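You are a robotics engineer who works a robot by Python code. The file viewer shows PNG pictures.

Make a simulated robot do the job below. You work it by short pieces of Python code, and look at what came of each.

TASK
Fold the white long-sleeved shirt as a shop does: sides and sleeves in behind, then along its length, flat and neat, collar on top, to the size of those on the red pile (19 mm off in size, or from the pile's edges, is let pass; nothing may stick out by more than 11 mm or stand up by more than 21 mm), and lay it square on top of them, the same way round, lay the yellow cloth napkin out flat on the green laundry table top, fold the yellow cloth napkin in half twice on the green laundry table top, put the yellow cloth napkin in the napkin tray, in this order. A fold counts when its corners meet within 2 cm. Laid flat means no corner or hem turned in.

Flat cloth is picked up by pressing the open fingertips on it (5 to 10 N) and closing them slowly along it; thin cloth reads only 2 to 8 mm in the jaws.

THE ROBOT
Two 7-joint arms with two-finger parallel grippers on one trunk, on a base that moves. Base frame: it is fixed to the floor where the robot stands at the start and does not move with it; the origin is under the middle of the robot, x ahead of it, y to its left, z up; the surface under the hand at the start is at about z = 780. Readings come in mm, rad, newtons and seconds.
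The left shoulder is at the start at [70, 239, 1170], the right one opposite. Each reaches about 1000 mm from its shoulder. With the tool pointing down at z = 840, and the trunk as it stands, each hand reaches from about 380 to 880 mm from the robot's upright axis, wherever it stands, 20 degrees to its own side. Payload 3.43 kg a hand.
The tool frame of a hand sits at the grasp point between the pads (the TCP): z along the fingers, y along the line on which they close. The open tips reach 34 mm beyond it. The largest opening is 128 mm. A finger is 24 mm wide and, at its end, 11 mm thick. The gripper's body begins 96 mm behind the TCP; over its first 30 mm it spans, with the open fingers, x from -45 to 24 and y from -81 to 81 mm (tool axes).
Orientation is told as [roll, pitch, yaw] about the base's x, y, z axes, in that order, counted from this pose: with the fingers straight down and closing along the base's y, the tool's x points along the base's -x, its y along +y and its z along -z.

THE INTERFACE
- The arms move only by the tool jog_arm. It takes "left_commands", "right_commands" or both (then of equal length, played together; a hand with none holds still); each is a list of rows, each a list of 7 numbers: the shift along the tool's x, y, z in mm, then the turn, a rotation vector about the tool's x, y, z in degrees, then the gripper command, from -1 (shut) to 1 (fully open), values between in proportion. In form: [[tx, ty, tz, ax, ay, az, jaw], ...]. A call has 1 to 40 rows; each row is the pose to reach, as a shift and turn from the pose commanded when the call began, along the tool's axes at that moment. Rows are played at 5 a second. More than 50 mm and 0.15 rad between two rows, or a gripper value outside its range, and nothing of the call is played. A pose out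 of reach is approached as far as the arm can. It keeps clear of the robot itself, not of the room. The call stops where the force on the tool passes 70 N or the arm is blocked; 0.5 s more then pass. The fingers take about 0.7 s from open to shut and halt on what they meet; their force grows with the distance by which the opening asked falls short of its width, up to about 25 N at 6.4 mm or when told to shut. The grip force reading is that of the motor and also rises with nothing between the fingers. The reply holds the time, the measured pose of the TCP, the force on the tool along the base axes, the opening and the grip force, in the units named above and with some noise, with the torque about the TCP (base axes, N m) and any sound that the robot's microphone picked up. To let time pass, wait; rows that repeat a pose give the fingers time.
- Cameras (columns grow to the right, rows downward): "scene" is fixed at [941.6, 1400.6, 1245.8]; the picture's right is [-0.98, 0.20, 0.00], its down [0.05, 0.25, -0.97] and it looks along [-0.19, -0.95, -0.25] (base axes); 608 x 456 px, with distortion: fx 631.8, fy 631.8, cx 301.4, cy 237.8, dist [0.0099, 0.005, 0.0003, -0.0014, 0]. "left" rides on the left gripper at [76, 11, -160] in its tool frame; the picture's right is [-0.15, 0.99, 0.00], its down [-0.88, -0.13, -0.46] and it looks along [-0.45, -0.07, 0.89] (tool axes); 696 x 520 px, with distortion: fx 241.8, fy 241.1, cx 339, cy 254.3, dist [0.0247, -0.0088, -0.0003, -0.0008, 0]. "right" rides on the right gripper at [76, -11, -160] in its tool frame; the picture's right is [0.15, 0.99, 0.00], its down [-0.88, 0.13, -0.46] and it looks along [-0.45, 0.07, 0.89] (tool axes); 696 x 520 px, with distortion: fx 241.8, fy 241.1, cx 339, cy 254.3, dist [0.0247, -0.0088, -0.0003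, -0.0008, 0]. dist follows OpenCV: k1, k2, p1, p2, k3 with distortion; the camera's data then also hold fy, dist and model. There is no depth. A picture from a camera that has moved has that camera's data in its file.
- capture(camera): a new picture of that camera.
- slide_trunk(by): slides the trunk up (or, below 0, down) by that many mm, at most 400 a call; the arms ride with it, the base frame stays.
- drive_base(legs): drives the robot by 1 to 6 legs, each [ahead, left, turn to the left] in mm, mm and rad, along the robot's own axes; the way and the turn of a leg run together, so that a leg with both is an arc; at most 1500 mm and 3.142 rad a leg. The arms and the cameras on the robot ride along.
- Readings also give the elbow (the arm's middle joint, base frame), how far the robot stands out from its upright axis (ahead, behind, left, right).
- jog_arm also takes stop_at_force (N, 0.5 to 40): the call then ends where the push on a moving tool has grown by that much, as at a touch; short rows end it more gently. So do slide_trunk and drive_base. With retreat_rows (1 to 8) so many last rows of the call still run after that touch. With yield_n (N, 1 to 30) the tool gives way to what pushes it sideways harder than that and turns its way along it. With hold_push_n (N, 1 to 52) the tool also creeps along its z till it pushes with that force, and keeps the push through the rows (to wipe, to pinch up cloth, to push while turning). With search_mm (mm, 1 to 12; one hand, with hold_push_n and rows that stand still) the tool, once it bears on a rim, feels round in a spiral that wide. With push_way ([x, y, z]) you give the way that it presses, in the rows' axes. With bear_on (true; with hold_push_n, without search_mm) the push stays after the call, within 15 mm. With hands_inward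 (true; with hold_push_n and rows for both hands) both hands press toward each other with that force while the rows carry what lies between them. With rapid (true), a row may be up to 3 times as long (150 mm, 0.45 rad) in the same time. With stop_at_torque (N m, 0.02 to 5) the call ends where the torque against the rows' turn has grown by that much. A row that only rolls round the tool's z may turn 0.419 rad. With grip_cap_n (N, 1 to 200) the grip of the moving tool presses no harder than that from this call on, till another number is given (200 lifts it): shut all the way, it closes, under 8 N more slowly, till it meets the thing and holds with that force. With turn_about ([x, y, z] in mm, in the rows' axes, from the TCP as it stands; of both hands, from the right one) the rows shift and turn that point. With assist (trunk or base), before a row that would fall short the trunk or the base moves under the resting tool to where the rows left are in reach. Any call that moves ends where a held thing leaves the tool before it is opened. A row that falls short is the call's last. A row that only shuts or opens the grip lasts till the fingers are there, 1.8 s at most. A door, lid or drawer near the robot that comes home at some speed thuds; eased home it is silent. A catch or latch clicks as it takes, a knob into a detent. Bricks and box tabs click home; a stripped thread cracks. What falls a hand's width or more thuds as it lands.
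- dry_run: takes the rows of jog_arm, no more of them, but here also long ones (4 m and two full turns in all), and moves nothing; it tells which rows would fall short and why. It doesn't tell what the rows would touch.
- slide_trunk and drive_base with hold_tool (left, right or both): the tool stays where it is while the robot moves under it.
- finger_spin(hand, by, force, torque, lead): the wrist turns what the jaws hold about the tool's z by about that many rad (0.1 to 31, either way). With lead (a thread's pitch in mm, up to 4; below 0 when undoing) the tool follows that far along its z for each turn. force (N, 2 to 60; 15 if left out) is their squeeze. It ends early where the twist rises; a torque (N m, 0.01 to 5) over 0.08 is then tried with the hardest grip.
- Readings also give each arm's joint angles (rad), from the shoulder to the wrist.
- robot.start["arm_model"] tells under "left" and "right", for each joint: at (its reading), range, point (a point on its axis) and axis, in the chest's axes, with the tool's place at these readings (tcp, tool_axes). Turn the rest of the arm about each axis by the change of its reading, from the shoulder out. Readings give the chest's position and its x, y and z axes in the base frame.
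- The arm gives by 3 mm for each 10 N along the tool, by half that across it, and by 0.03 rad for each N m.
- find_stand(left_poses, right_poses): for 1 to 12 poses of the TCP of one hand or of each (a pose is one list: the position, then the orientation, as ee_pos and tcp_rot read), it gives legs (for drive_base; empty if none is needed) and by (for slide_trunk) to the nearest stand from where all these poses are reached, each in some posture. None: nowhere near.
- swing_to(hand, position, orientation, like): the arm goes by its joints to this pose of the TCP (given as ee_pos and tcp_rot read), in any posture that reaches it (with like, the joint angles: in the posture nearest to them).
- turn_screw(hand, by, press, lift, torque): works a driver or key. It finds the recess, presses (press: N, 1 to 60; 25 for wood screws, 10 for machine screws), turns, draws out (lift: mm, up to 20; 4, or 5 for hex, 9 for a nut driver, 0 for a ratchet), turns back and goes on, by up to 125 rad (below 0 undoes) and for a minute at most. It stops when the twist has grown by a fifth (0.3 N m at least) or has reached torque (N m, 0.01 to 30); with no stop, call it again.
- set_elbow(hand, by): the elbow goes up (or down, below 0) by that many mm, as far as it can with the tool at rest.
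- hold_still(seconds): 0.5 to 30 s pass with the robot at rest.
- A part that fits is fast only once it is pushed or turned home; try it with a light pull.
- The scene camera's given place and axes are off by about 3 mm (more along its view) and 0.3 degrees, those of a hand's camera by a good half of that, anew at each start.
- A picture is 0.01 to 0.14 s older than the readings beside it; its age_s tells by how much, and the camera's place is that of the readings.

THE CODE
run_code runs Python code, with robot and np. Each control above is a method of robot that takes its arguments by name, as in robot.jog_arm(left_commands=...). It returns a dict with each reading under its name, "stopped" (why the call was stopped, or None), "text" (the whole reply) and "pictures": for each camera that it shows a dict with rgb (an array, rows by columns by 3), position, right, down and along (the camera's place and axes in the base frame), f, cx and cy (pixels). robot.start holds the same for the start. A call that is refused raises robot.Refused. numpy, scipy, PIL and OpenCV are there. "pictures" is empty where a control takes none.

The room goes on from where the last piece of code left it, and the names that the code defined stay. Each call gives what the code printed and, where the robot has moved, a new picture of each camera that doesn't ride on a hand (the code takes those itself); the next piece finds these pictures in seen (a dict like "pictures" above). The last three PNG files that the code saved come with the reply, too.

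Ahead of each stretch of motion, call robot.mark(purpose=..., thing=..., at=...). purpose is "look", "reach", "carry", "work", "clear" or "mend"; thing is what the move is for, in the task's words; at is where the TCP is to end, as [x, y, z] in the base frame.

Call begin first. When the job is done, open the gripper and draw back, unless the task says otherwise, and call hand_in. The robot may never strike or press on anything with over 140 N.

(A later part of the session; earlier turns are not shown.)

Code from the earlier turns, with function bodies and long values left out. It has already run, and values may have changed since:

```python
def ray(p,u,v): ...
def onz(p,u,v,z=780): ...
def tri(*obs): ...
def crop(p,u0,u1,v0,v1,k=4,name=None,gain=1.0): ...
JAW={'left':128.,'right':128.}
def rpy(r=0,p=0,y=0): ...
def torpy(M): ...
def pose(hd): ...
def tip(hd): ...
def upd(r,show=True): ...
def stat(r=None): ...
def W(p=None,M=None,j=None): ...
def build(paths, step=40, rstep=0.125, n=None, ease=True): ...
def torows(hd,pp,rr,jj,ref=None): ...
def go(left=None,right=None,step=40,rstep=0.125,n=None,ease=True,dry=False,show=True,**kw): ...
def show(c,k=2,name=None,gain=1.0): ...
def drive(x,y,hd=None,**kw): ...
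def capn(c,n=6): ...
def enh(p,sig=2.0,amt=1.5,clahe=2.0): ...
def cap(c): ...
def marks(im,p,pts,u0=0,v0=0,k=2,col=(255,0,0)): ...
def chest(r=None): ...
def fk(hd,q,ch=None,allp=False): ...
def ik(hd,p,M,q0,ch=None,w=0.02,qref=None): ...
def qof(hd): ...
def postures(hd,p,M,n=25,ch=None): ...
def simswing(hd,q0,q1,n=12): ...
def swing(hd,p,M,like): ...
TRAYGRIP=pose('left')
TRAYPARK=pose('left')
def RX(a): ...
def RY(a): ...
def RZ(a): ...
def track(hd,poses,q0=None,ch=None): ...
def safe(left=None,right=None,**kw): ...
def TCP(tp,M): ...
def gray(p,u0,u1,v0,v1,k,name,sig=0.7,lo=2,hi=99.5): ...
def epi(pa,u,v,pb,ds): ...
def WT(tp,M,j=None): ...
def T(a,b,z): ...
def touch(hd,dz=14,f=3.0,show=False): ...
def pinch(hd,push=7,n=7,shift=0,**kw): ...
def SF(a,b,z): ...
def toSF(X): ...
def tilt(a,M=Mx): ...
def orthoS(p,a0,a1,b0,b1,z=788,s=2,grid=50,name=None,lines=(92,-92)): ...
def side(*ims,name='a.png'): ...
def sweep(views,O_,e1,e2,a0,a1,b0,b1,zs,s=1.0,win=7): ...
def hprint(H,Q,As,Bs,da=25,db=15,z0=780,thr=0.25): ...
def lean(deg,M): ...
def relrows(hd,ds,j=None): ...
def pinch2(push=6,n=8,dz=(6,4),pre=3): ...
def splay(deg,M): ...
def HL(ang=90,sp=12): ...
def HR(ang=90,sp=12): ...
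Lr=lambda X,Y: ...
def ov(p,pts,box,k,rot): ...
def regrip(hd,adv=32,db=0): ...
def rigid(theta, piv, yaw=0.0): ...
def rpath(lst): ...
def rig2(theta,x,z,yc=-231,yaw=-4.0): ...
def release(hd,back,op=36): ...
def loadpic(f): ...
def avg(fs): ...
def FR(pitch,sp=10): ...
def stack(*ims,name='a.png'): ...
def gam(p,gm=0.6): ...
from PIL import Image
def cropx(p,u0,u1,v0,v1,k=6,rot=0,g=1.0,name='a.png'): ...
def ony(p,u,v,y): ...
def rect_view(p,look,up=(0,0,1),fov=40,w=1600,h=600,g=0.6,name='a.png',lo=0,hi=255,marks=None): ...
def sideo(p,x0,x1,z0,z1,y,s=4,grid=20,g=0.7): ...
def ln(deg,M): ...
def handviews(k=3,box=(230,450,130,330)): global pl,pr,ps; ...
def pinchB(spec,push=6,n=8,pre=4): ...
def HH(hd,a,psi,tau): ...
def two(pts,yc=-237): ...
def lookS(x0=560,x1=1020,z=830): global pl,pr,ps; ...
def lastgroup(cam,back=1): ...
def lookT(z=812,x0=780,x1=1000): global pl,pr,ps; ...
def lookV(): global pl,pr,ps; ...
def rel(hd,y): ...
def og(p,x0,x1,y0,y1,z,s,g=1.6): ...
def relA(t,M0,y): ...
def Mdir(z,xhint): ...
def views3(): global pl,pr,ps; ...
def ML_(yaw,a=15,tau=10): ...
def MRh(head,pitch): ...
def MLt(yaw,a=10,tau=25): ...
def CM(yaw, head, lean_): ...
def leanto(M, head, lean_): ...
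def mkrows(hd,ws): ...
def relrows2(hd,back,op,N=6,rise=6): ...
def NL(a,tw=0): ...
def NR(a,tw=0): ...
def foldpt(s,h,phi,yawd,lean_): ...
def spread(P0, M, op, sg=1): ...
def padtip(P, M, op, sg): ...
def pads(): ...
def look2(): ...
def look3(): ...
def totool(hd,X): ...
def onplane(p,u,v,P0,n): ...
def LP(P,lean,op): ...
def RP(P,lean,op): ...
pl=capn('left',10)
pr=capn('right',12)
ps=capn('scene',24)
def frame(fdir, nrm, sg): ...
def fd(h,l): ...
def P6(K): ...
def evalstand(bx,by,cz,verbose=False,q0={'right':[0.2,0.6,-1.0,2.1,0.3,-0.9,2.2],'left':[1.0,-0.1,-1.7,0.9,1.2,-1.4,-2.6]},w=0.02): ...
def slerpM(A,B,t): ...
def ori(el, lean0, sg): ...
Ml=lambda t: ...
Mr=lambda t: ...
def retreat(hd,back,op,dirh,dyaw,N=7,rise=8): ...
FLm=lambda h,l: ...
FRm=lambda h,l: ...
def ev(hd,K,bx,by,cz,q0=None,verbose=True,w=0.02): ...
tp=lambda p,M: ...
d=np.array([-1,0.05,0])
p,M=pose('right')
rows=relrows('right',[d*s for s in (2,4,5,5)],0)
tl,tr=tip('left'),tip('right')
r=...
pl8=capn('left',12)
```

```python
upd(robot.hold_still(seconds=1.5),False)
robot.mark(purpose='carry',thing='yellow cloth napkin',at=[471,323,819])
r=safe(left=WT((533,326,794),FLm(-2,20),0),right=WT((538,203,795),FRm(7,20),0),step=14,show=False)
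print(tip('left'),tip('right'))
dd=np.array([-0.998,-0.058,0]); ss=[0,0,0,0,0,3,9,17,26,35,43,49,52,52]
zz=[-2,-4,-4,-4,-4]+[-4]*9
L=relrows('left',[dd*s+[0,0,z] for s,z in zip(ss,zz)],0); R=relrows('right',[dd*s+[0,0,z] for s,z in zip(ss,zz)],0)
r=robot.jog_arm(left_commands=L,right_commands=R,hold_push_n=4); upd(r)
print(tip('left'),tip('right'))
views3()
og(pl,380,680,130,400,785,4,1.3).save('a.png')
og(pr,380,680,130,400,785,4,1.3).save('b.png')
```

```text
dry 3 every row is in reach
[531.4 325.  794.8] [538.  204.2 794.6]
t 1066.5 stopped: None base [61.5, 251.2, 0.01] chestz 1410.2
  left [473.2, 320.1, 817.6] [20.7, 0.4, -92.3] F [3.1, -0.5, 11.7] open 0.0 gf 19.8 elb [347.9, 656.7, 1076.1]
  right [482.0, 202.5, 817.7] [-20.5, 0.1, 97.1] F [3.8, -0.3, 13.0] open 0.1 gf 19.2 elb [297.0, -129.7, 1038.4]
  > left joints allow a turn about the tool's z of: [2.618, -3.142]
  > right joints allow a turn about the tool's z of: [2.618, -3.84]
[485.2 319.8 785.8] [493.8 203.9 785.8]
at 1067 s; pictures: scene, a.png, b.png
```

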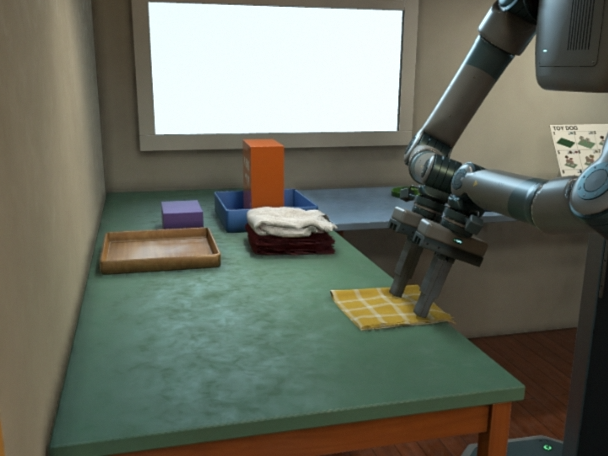

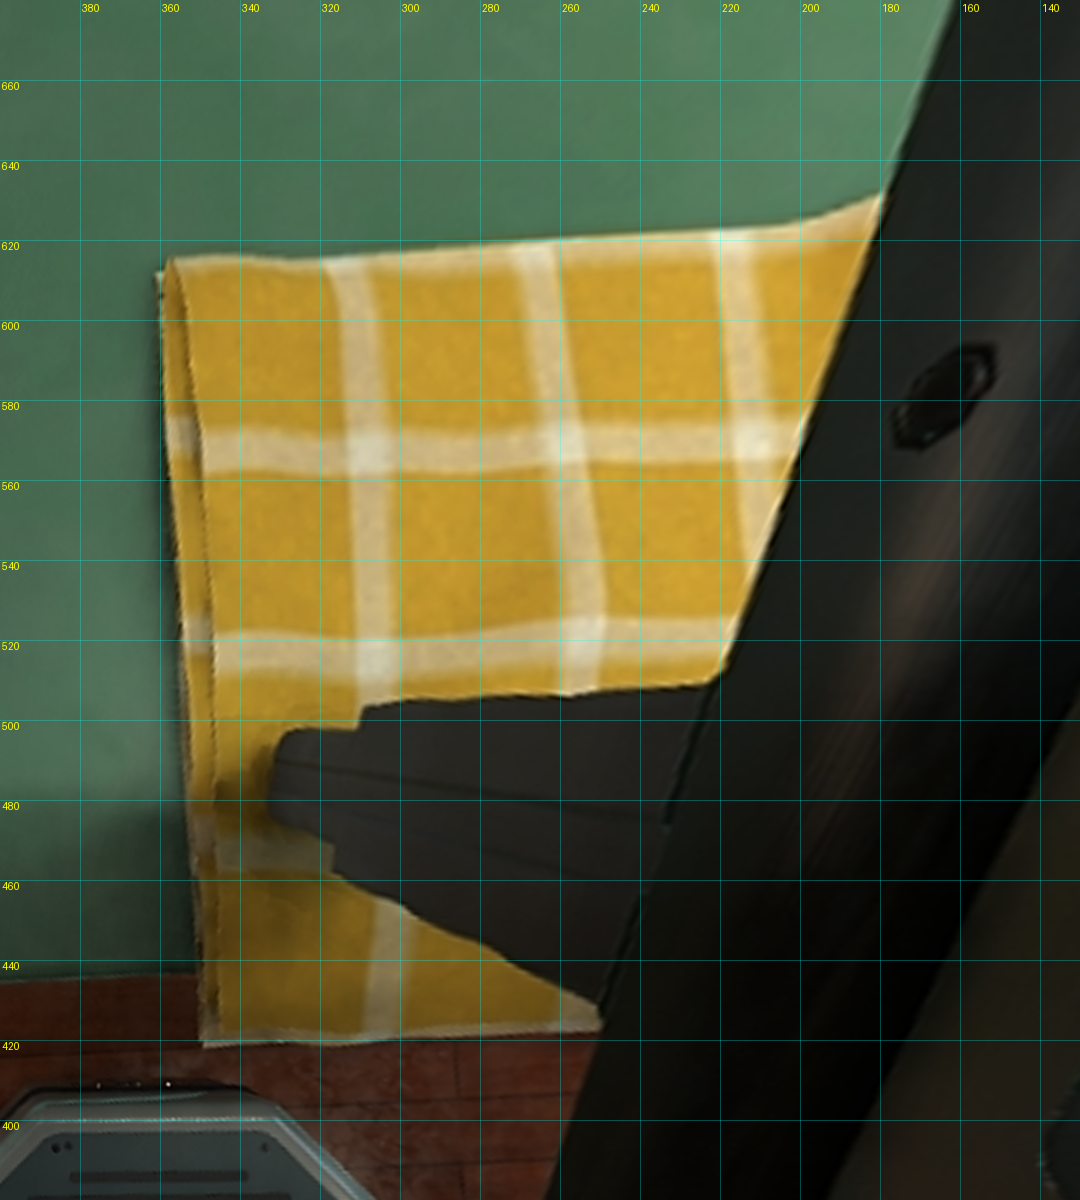

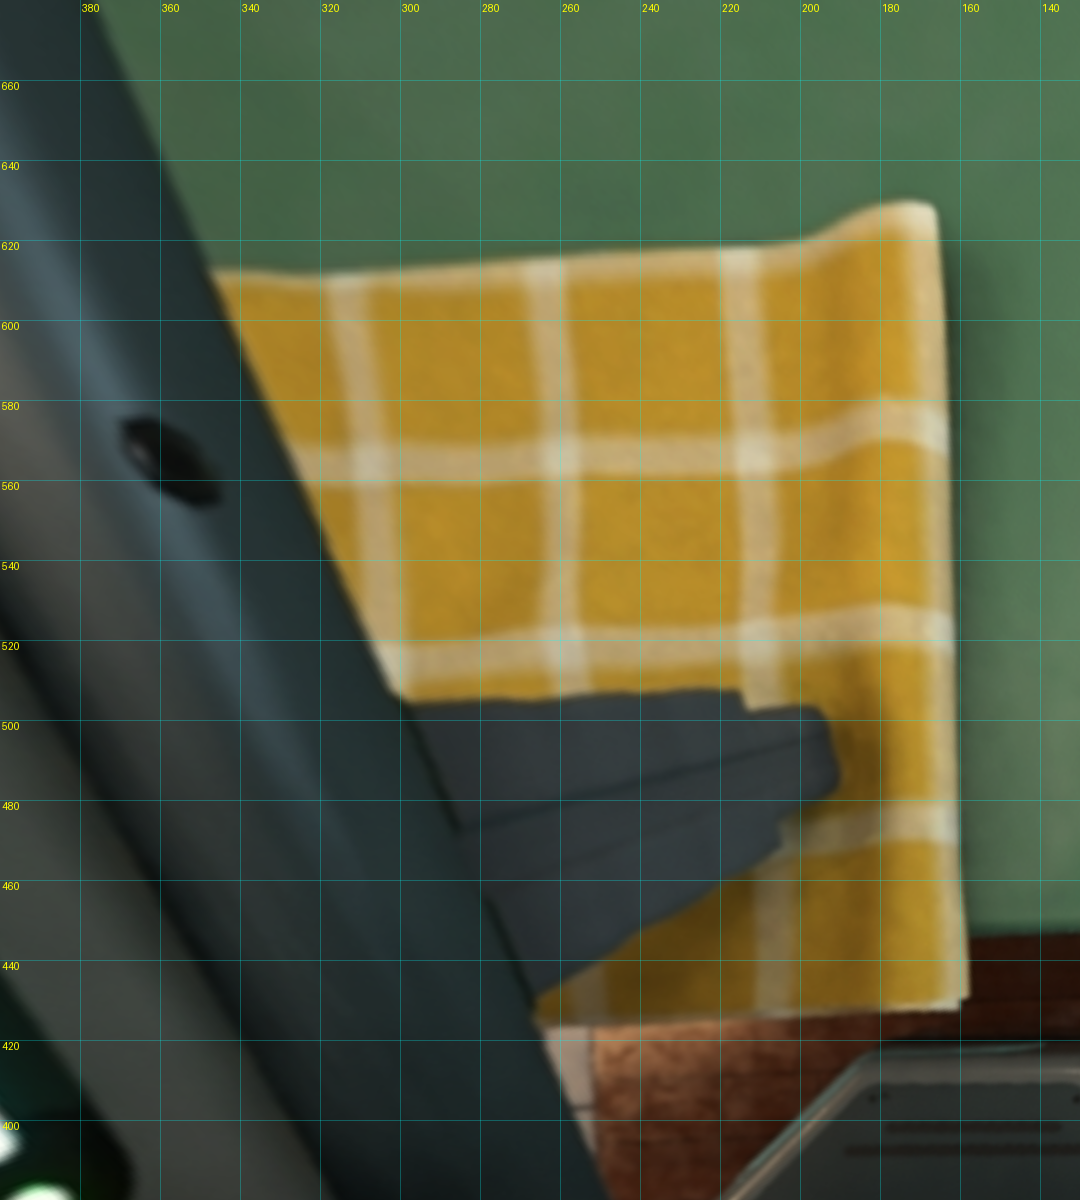

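```python
L=relrows('left',[dd*s+[0,0,z] for s,z in zip([2,5,8,9.5],[0.7,1.2,1.2,1.2])],0); R=relrows('right',[dd*s+[0,0,z] for s,z in zip([2,5,8,9.5],[0.7,1.4,1.4,1.4])],0)
r=robot.jog_arm(left_commands=L,right_commands=R); upd(r)
print(tip('left'),tip('right'))
views3()
a=og(pl,380,680,250,400,785,3,1.3); b=og(pr,380,680,130,280,785,3,1.3)
I=Image.new('RGB',(a.size[0]+b.size[0],a.size[1])); I.paste(a,(0,0)); I.paste(b,(a.size[0],0)); I.save('a.png')
cropx(ps,90,230,215,285,9,name='b.png')
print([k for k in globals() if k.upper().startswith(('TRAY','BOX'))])
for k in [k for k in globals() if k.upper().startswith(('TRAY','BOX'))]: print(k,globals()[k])
```

```text
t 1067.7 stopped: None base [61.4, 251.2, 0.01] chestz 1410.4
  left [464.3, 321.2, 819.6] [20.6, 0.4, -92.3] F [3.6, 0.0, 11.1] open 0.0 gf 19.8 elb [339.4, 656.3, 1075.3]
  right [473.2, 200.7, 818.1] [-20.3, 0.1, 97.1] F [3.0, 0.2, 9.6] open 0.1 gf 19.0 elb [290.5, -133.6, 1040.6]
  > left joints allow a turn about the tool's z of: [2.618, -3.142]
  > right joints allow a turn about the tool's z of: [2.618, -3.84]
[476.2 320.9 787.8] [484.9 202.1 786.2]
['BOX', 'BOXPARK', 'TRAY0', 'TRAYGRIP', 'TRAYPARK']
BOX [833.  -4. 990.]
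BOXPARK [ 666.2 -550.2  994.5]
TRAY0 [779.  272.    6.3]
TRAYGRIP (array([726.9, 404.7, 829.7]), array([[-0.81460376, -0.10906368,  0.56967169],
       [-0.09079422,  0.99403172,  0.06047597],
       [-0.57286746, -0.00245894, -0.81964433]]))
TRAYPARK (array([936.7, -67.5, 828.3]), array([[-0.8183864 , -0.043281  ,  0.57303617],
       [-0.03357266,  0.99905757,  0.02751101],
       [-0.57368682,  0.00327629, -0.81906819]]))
at 1068 s; pictures: scene, a.png, b.png
```

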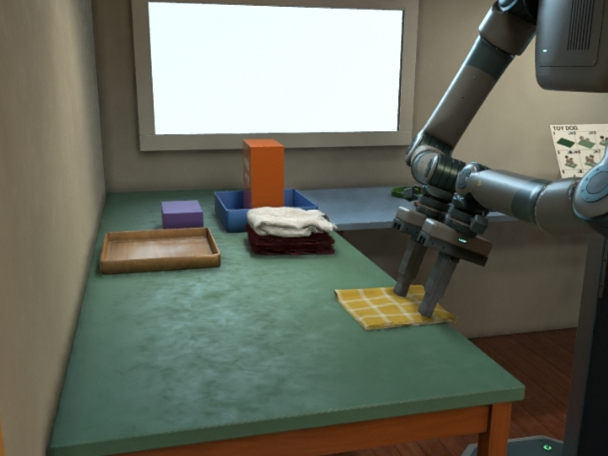

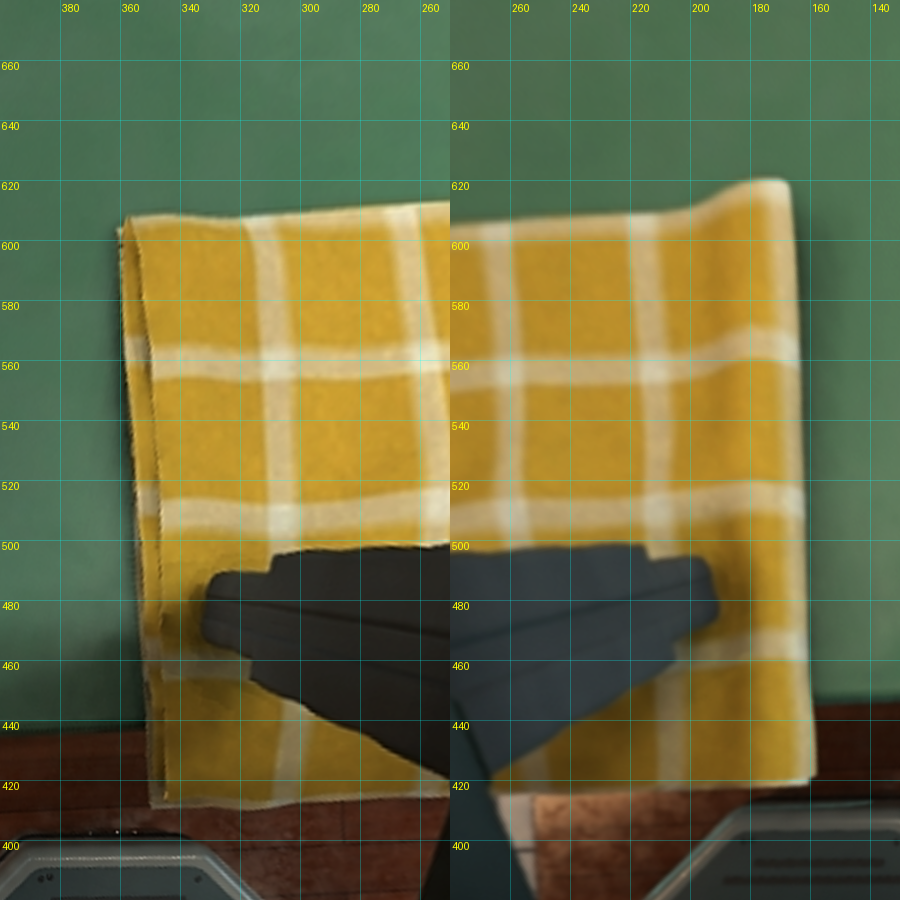

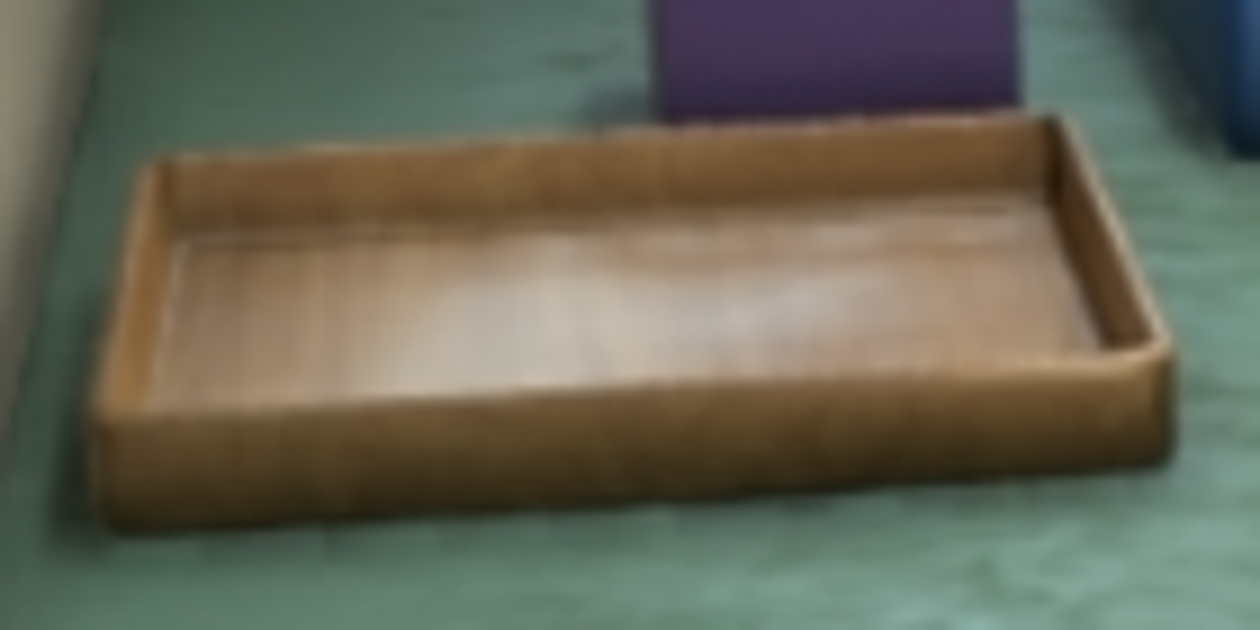

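```python
tl,tr=tip('left'),tip('right')
MTP=TRAYPARK[1]; MTG=TRAYGRIP[1]; Mr0=pose('right')[1]; Ml0=pose('left')[1]
PRE=TRAYPARK[0]+np.array([-45,0,125])
robot.mark(purpose='reach',thing='napkin tray',at=TRAYPARK[0].tolist())
Lw=[WT(tl+[0,0,22],Ml0,0),WT((440,324,850),FLm(-2,30),15),WT((400,326,872),FLm(-2,42),30),WT((372,326,868),FLm(-2,52),44)]
Rw=[WT(tr+[0,0,24],Mr0,0),W((560,160,900),slerpM(Mr0,MTP,0.25),10),W((730,40,950),slerpM(Mr0,MTP,0.65),25),W(PRE,MTP,36)]
r=safe(left=Lw,right=Rw,step=45)
print(tip('left'),tip('right'))
views3()
```

```text
dry 15 every row is in reach
t 1071.8 stopped: None base [61.4, 251.2, 0.01] chestz 1409.1
  left [342.5, 326.8, 884.4] [51.3, -0.1, -92.0] F [-0.6, -0.3, 0.2] open 44.2 gf 0.1 elb [218.2, 664.5, 1025.1]
  right [889.2, -69.2, 945.7] [0.6, -34.3, 1.9] F [0.5, 0.7, 0.1] open 36.1 gf 0.0 elb [417.6, -128.2, 1119.1]
  > left joints allow a turn about the tool's z of: [3.316, -3.84]
  > right joints allow a turn about the tool's z of: [4.538, -4.363]
[369.  325.8 863.1] [908.3 -68.2 917.6]
at 1072 s; pictures: scene, a.png, b.png
```

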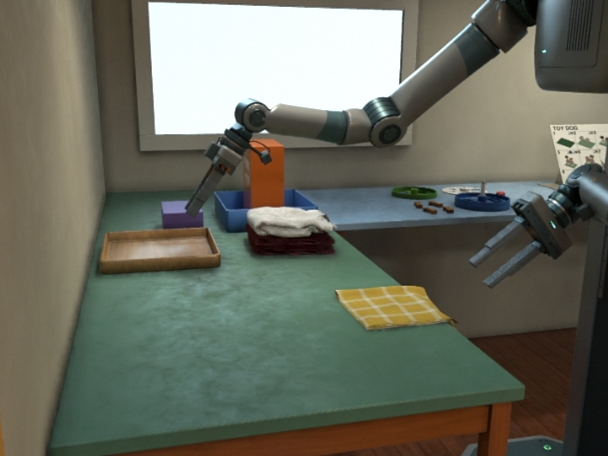

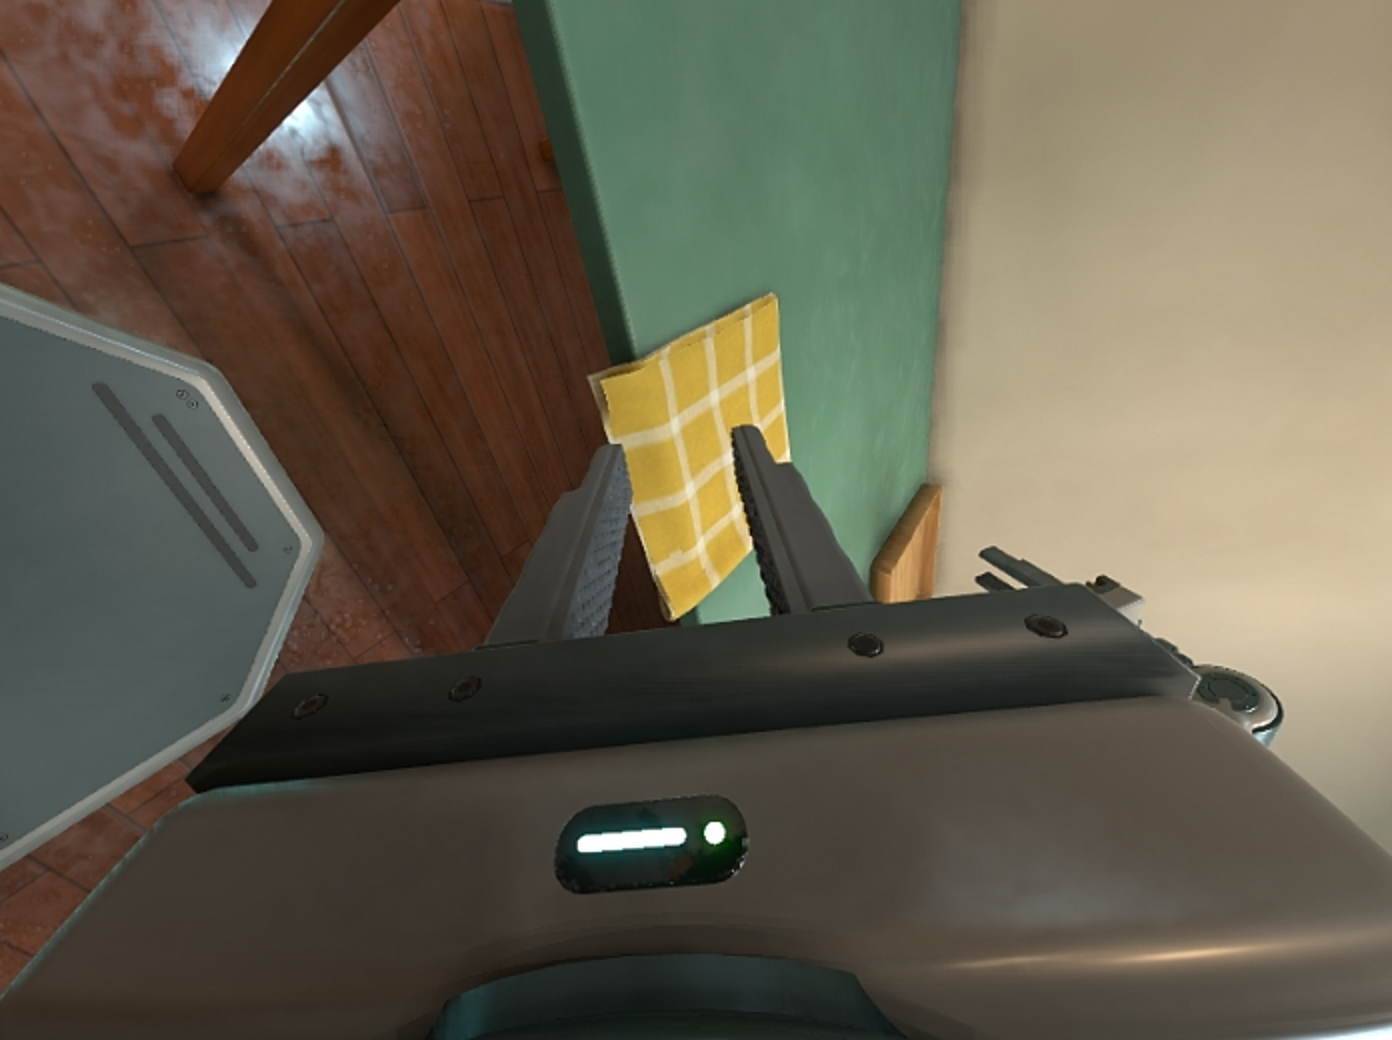

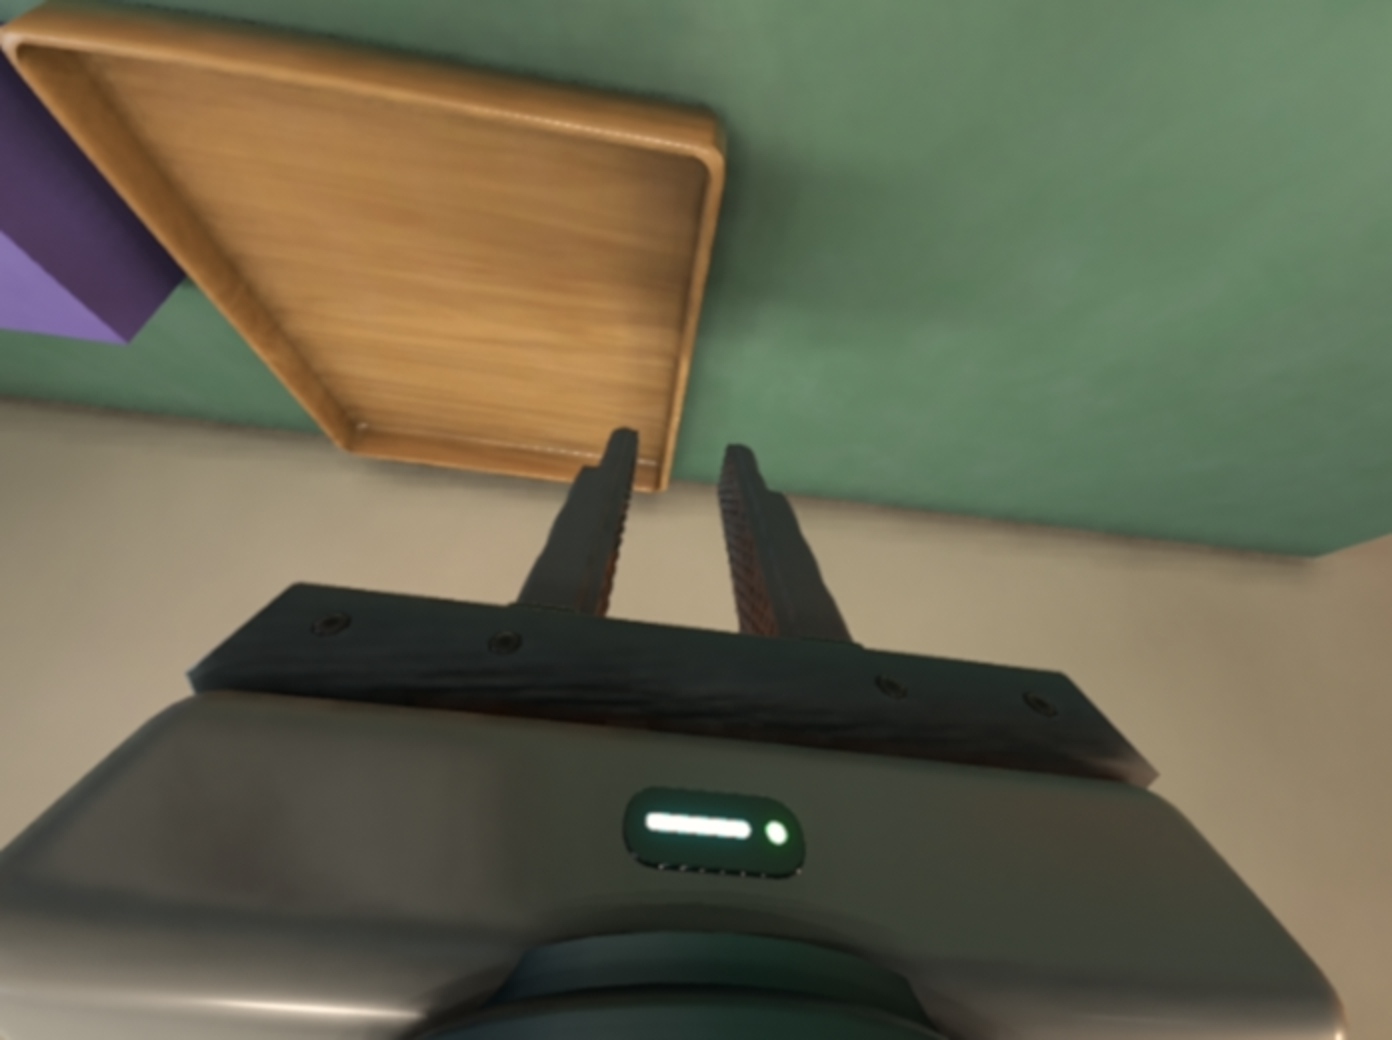

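```python
for uv in [(358,85),(345,168),(332,243),(6,19),(173,224)]: print(uv,onz(pr,*uv,817))
robot.mark(purpose='reach',thing='napkin tray',at=TRAYPARK[0].tolist())
r=upd(robot.slide_trunk(by=-60))
print(tip('left'),tip('right'))
go(right=W(TRAYPARK[0],MTP,36),step=25,dry=True)
```

```text
(358, 85) [842.7 -70.5 817. ]
(345, 168) [928.8 -65.7 817. ]
(332, 243) [1095.4  -58.4  817. ]
(6, 19) [ 848.6 -333.6  817. ]
(173, 224) [1109.7 -324.1  817. ]
t 1073.1 stopped: None base [61.5, 251.2, 0.01] chestz 1349.7
  left [343.0, 327.7, 825.3] [51.3, -0.1, -92.1] F [0.4, -0.4, -0.7] open 44.2 gf 0.1 elb [219.7, 669.2, 968.8]
  right [888.7, -69.7, 887.1] [0.6, -34.3, 1.9] F [-0.4, 0.6, -0.4] open 36.1 gf 0.0 elb [417.7, -133.6, 1059.9]
[369.5 326.7 804. ] [907.8 -68.7 859. ]
dry 5 every row is in reach
at 1073 s; pictures: scene
```

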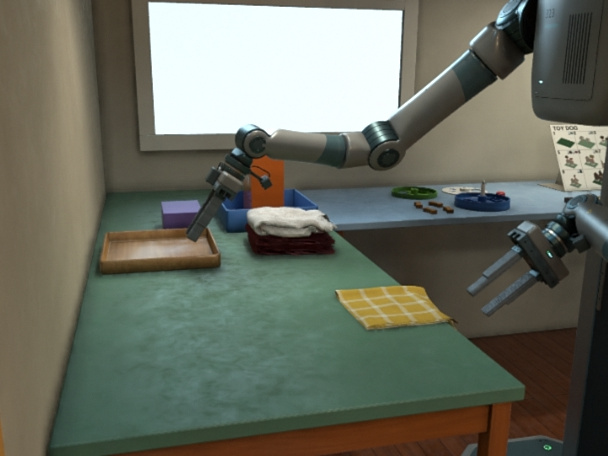

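```python
r=go(right=W((936,-66.5,832),MTP,36),step=22,show=False); print(pose('right')[0])
r=robot.jog_arm(right_commands=[[0,0,0,0,0,0,-1]]); upd(r); JAW['right']=0
pr=capn('right',3); Image.fromarray(pr['rgb']).save('a.png')
```

```text
[936.9 -68.3 830.1]
t 1075.1 stopped: None base [61.4, 251.2, 0.01] chestz 1349.8
  left [342.8, 327.5, 824.5] [51.3, -0.1, -92.0] F [0.5, -0.5, 0.2] open 44.2 gf 0.0 elb [219.7, 669.2, 968.8]
  right [937.5, -67.4, 831.4] [0.1, -34.8, 2.7] F [0.7, 0.5, -1.0] open 5.9 gf 24.8 elb [470.7, -78.4, 1097.1]
  > right joints allow a turn about the tool's z of: [3.665, -3.316]
at 1075 s; pictures: scene, a.png
```

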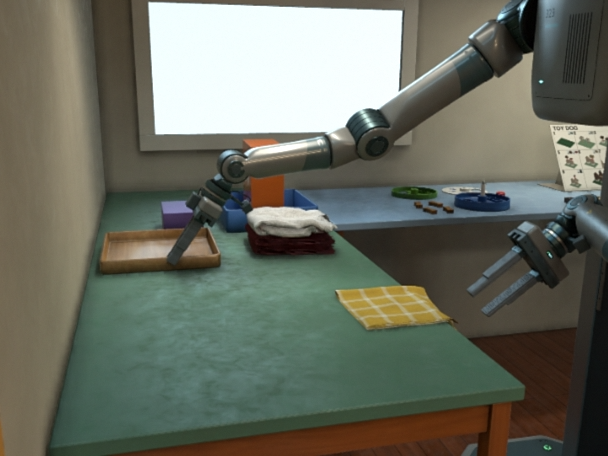

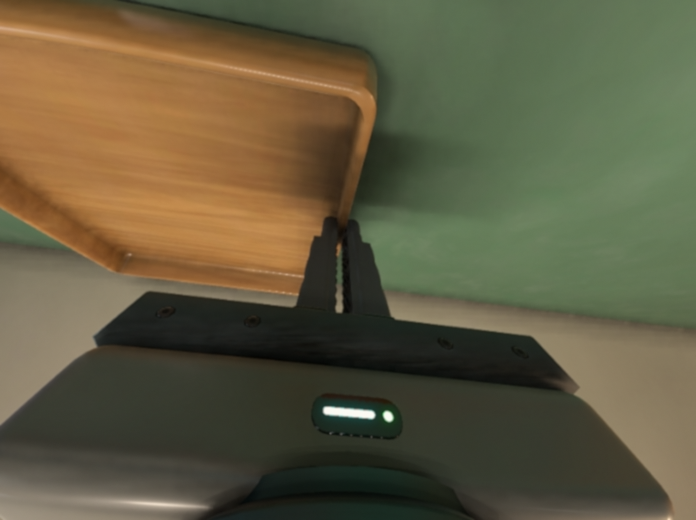

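```python
robot.mark(purpose='carry',thing='napkin tray',at=TRAYGRIP[0].tolist())
p0,M0=pose('right'); z=832.0
Rw=[W((912,130,z),slerpM(M0,MTG,0.3)),W((850,265,z),slerpM(M0,MTG,0.6)),W((775,360,z),slerpM(M0,MTG,0.85)),W((728,404.7,z),MTG)]
r=safe(right=Rw,step=28)
views3()
s0=robot.start['pictures']['scene']['rgb']
I=Image.new('RGB',(1300,1000))
I.paste(Image.fromarray(s0[255:355,150:410]).resize((1300,500),Image.BICUBIC),(0,0)); I.paste(Image.fromarray(ps['rgb'][255:355,150:410]).resize((1300,500),Image.BICUBIC),(0,500)); I.save('a.png')
```

```text
dry 21 every row is in reach
t 1079.7 stopped: None base [61.5, 251.2, 0.01] chestz 1348.2
  left [342.0, 327.9, 825.0] [51.3, -0.2, -92.0] F [-0.8, -0.4, -0.8] open 44.2 gf 0.1 elb [220.0, 668.2, 962.0]
  right [728.1, 407.8, 830.8] [-0.2, -35.2, 6.4] F [1.2, -3.3, 3.4] open 6.0 gf 24.4 elb [378.9, 133.6, 1010.1]
  > right joints allow a turn about the tool's z of: [0.0, -5.061]
at 1080 s; pictures: scene, b.png, a.png
```

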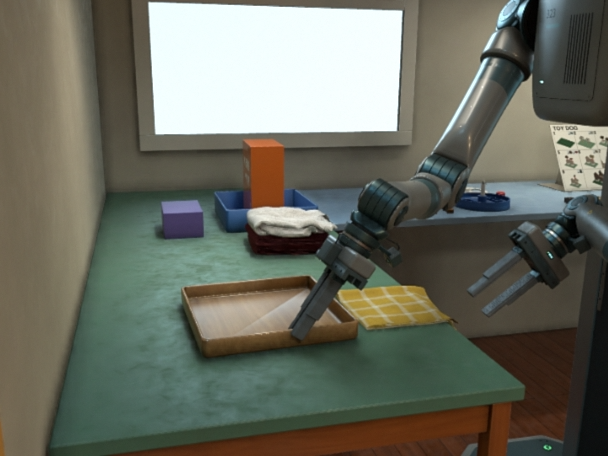

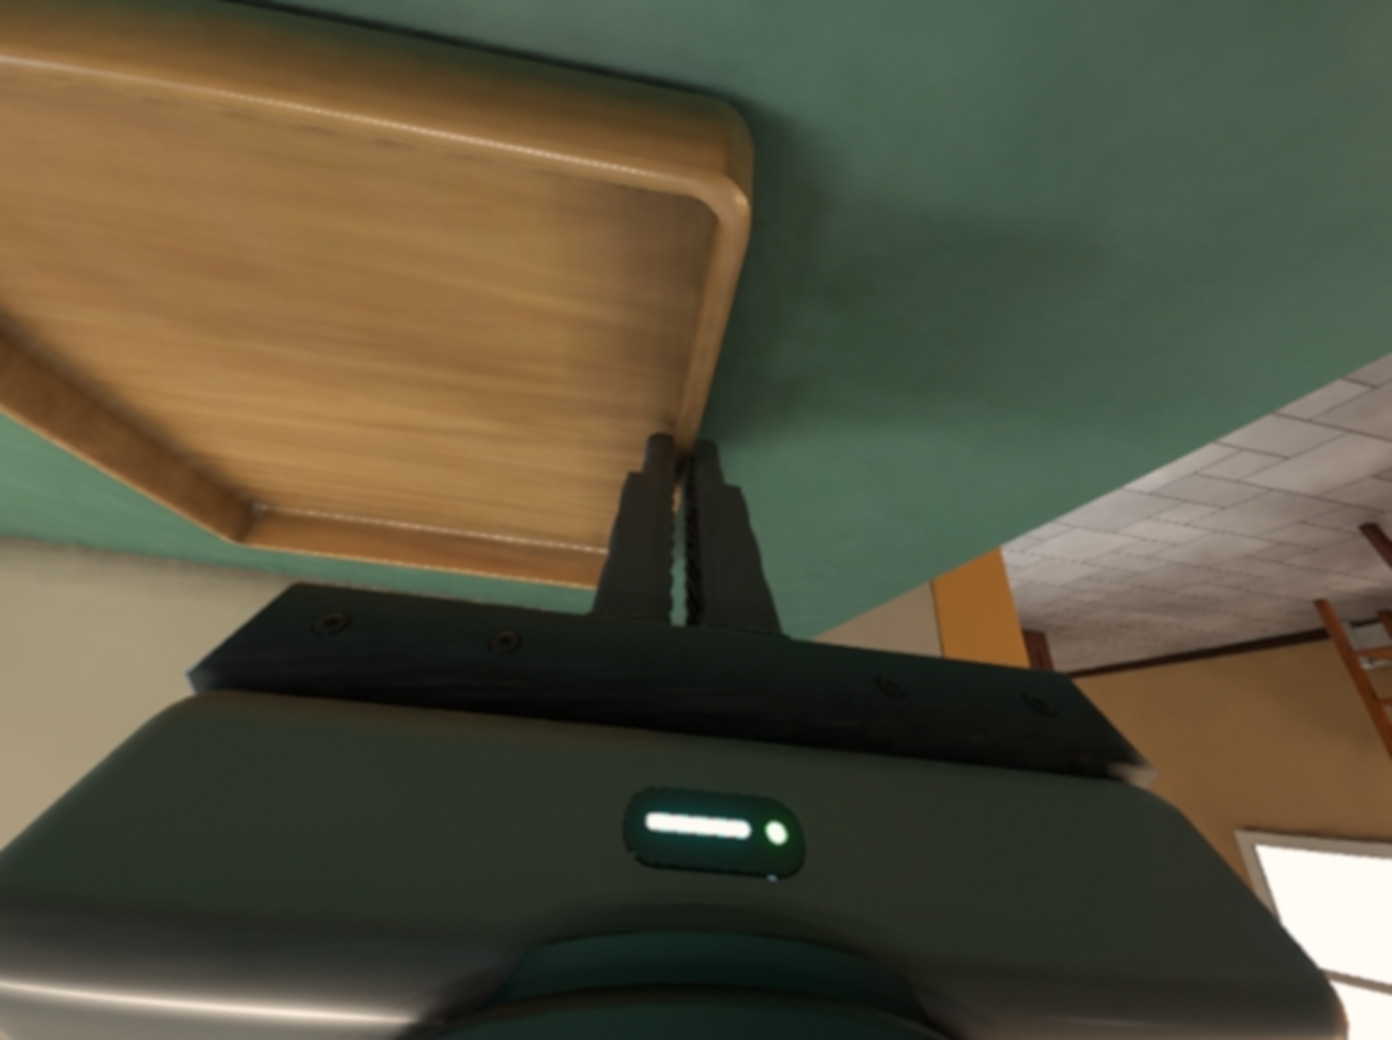

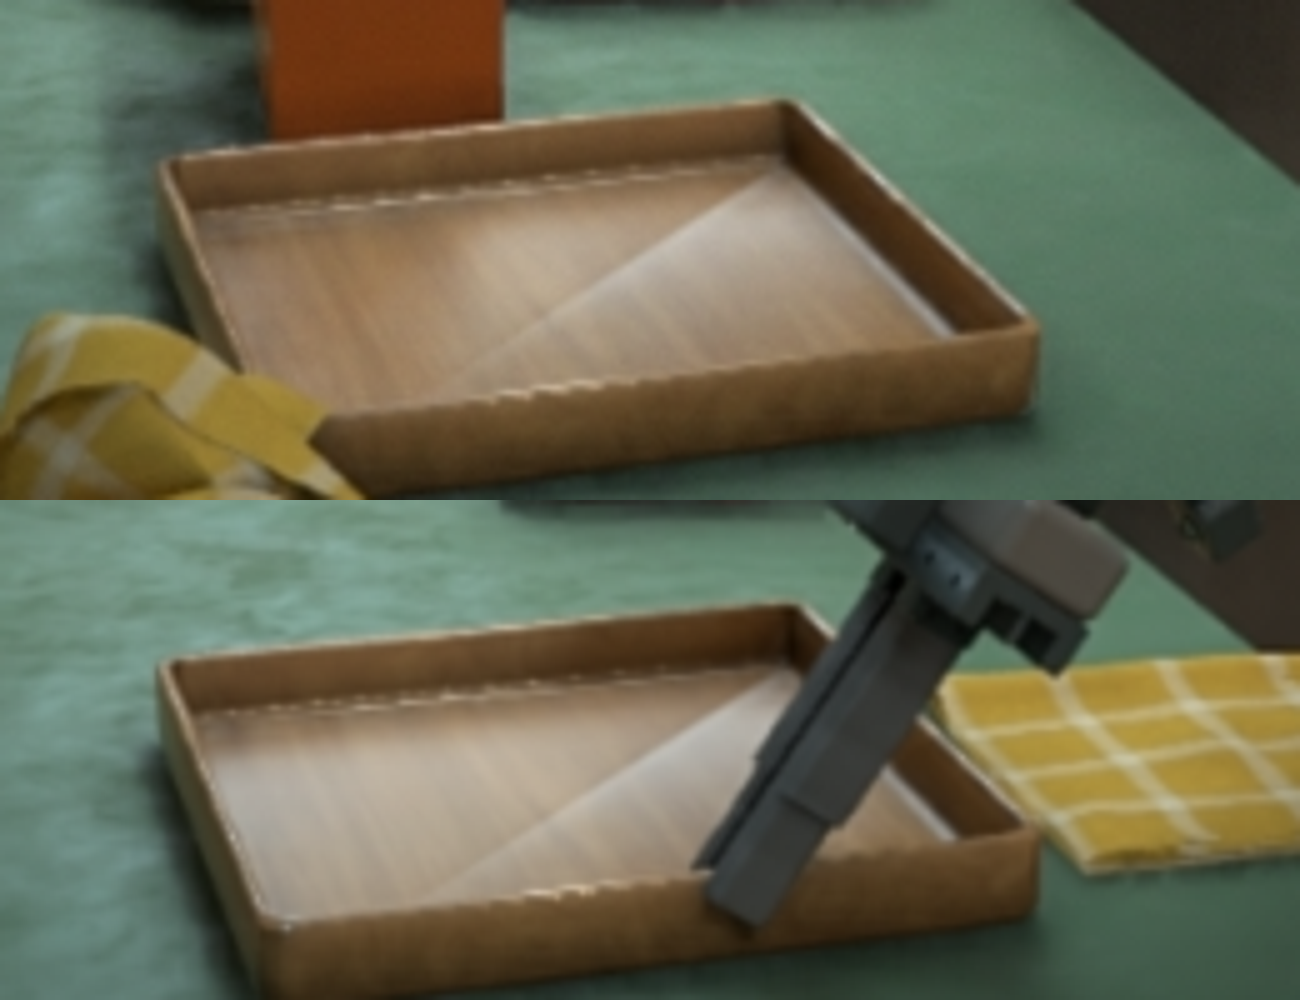

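```python
p0,M0=pose('right'); MRc=FRm(8,52); MLc=FLm(-2,52)
robot.mark(purpose='reach',thing='yellow cloth napkin',at=TCP((392,187,790),MRc).round().tolist())
r=robot.jog_arm(right_commands=[[0,0,0,0,0,0,20/64-1],[0,0,-3,0,0,0,32/64-1]]); upd(r,False); JAW['right']=32
p0,M0=pose('right')
Rw=[W(p0+[-15,0,45],M0,34),W((620,300,905),slerpM(M0,MRc,0.3),40),WT((470,205,865),slerpM(M0,MRc,0.75),48),WT((400,188,830),slerpM(M0,MRc,0.95),52),WT((384,186,792),MRc,52)]
tl=tip('left')
Lw=[WT(tl,MLc,44)]*3+[WT(tl+[2,2,-4],MLc,48),WT((376,332,792),MLc,52)]
r=safe(left=Lw,right=Rw,step=42)
print(tip('left'),tip('right'))
views3()
```

```text
dry 16 every row is in reach
t 1086.6 stopped: None base [61.4, 251.2, 0.01] chestz 1348.1
  left [349.1, 334.3, 811.4] [52.6, 0.0, -92.0] F [-0.2, 0.2, 0.4] open 52.1 gf 0.1 elb [211.2, 672.7, 964.3]
  right [354.3, 180.6, 812.8] [-51.9, -0.1, 98.0] F [0.5, -0.3, 0.0] open 52.0 gf 0.2 elb [249.9, -175.3, 979.9]
  > left joints allow a turn about the tool's z of: [3.316, -4.014]
  > right joints allow a turn about the tool's z of: [4.189, -3.491]
[376.1 333.3 790.7] [380.8 184.4 791.8]
at 1087 s; pictures: scene, a.png, b.png
```

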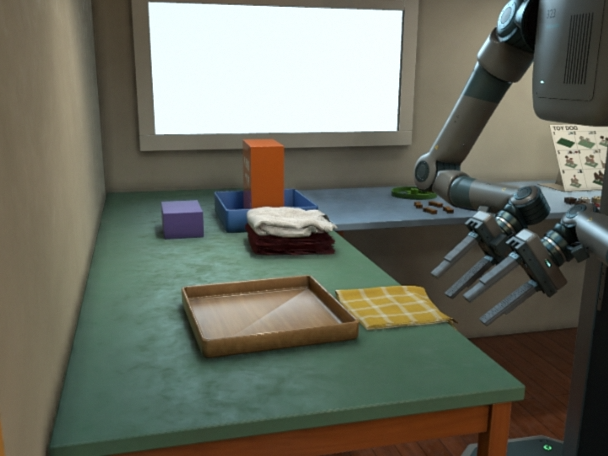

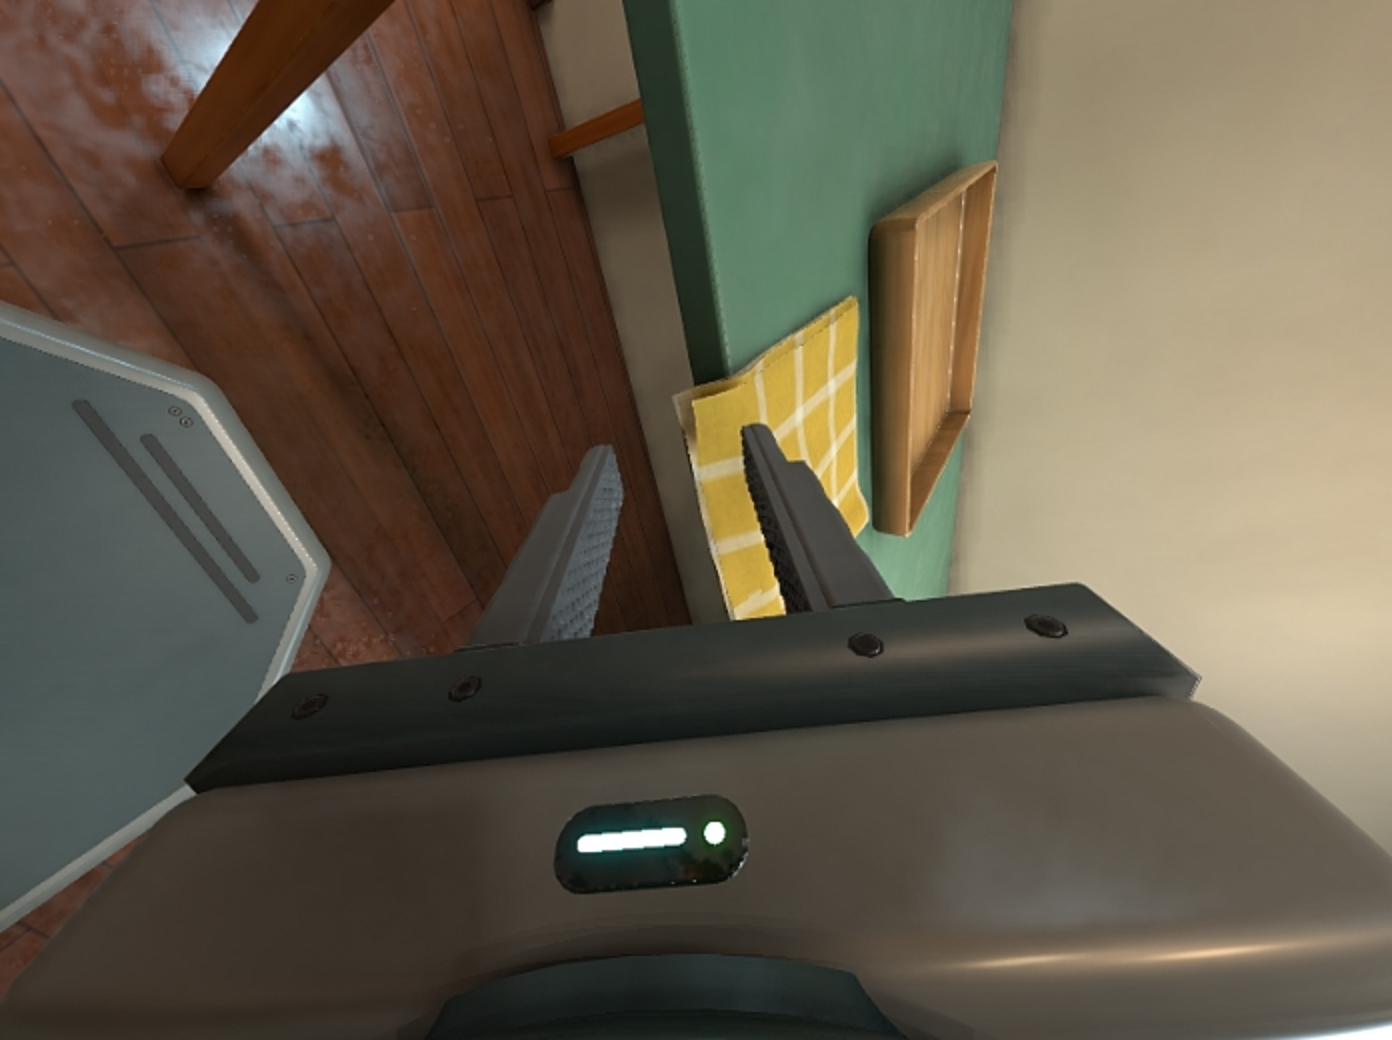

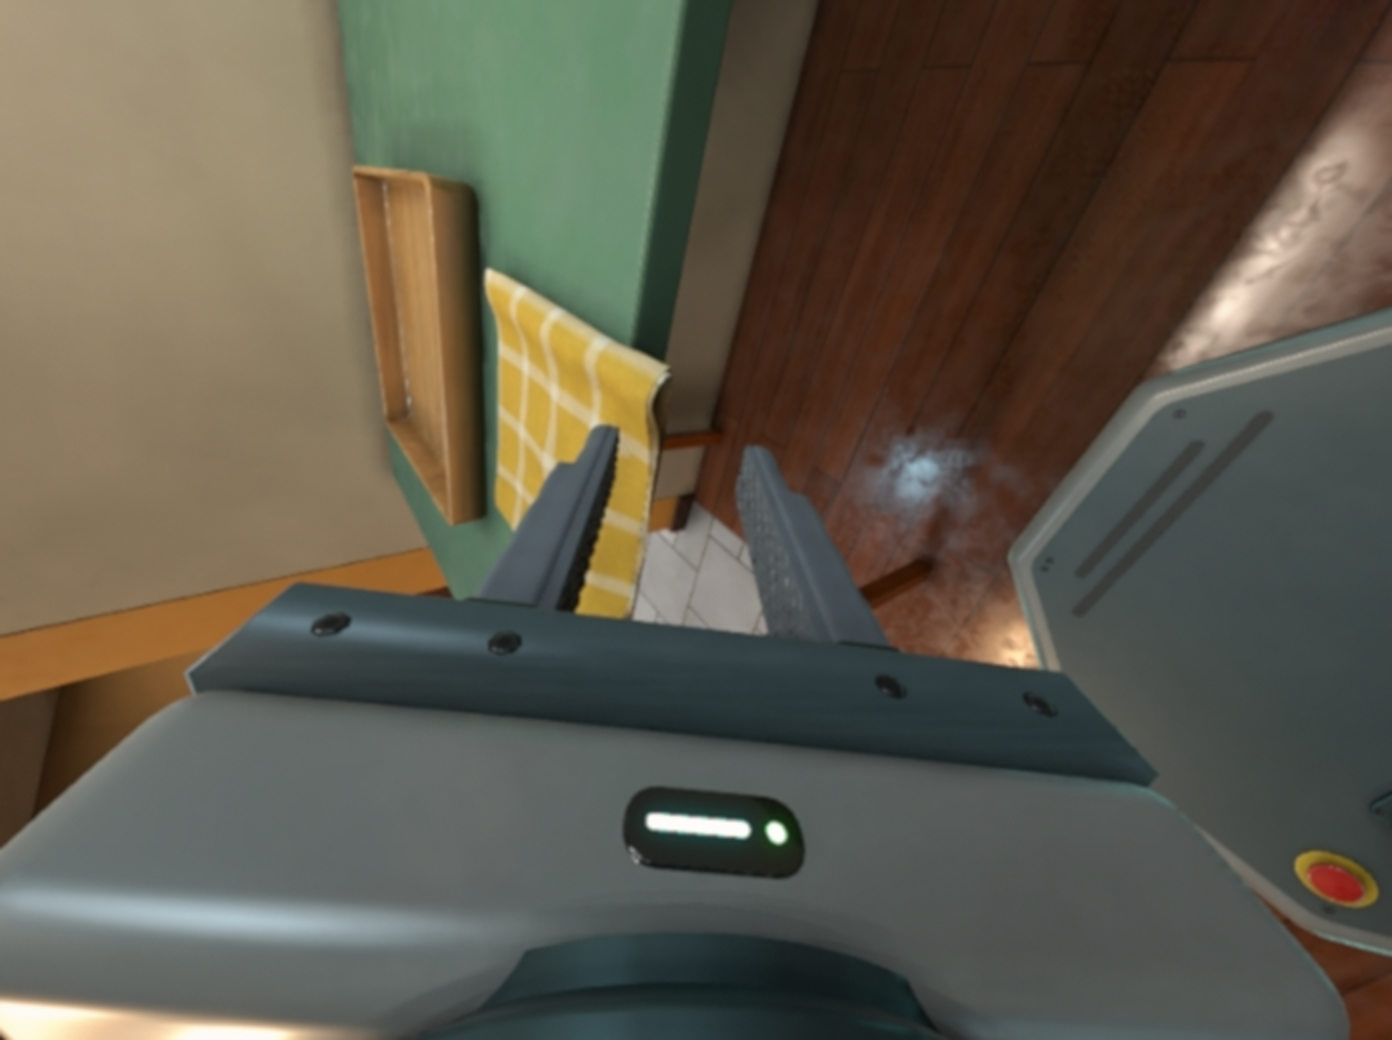

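```python
cropx(pl,320,400,170,280,9,g=1.1,name='a.png')
cropx(pr,290,350,160,280,9,g=1.1,name='b.png')
cropx(ps,400,470,278,335,14,g=0.9,name='c.png')
def onx(p,u,v,x):
    d=ray(p,u,v); t=(x-p['position'][0])/d[0]; return np.round(p['position']+t*d,1)
print('left corner low',[onx(pl,335.8,197.5,x) for x in (410,413,416,419)])
print('left corner top',[onx(pl,346.5,200,x) for x in (412,415,418)])
print('right corner',[onx(pr,334,187,x) for x in (417,420,423)])
print('right low',[onx(pr,331,220,x) for x in (416,419,422)])
print('edge L',[onz(pl,*uv,779) for uv in [(362.5,180),(350,100)]],'edge R',[onz(pr,*uv,779) for uv in [(317.5,170),(328,100)]])
print(pl['position'],pr['position'])
```

```text
left corner low [array([410. , 349.6, 766.7]), array([413. , 348.6, 764.2]), array([416. , 347.5, 761.6]), array([419. , 346.4, 759. ])]
left corner top [array([412. , 346.9, 777.8]), array([415. , 345.8, 775.5]), array([418. , 344.7, 773.1])]
right corner [array([417. , 158.9, 774.4]), array([420. , 160.1, 771.9]), array([423. , 161.4, 769.4])]
right low [array([416. , 193.4, 769.5]), array([419. , 195.3, 766.9]), array([422. , 197.2, 764.3])]
edge L [array([441.6, 357.9, 779. ]), array([437.1, 427.4, 779. ])] edge R [array([441.1, 151.7, 779. ]), array([443.9,  94.4, 779. ])]
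[231.5 413.2 920.1] [246.   87.4 917.1]
at 1087 s; pictures: a.png, b.png, c.png
```

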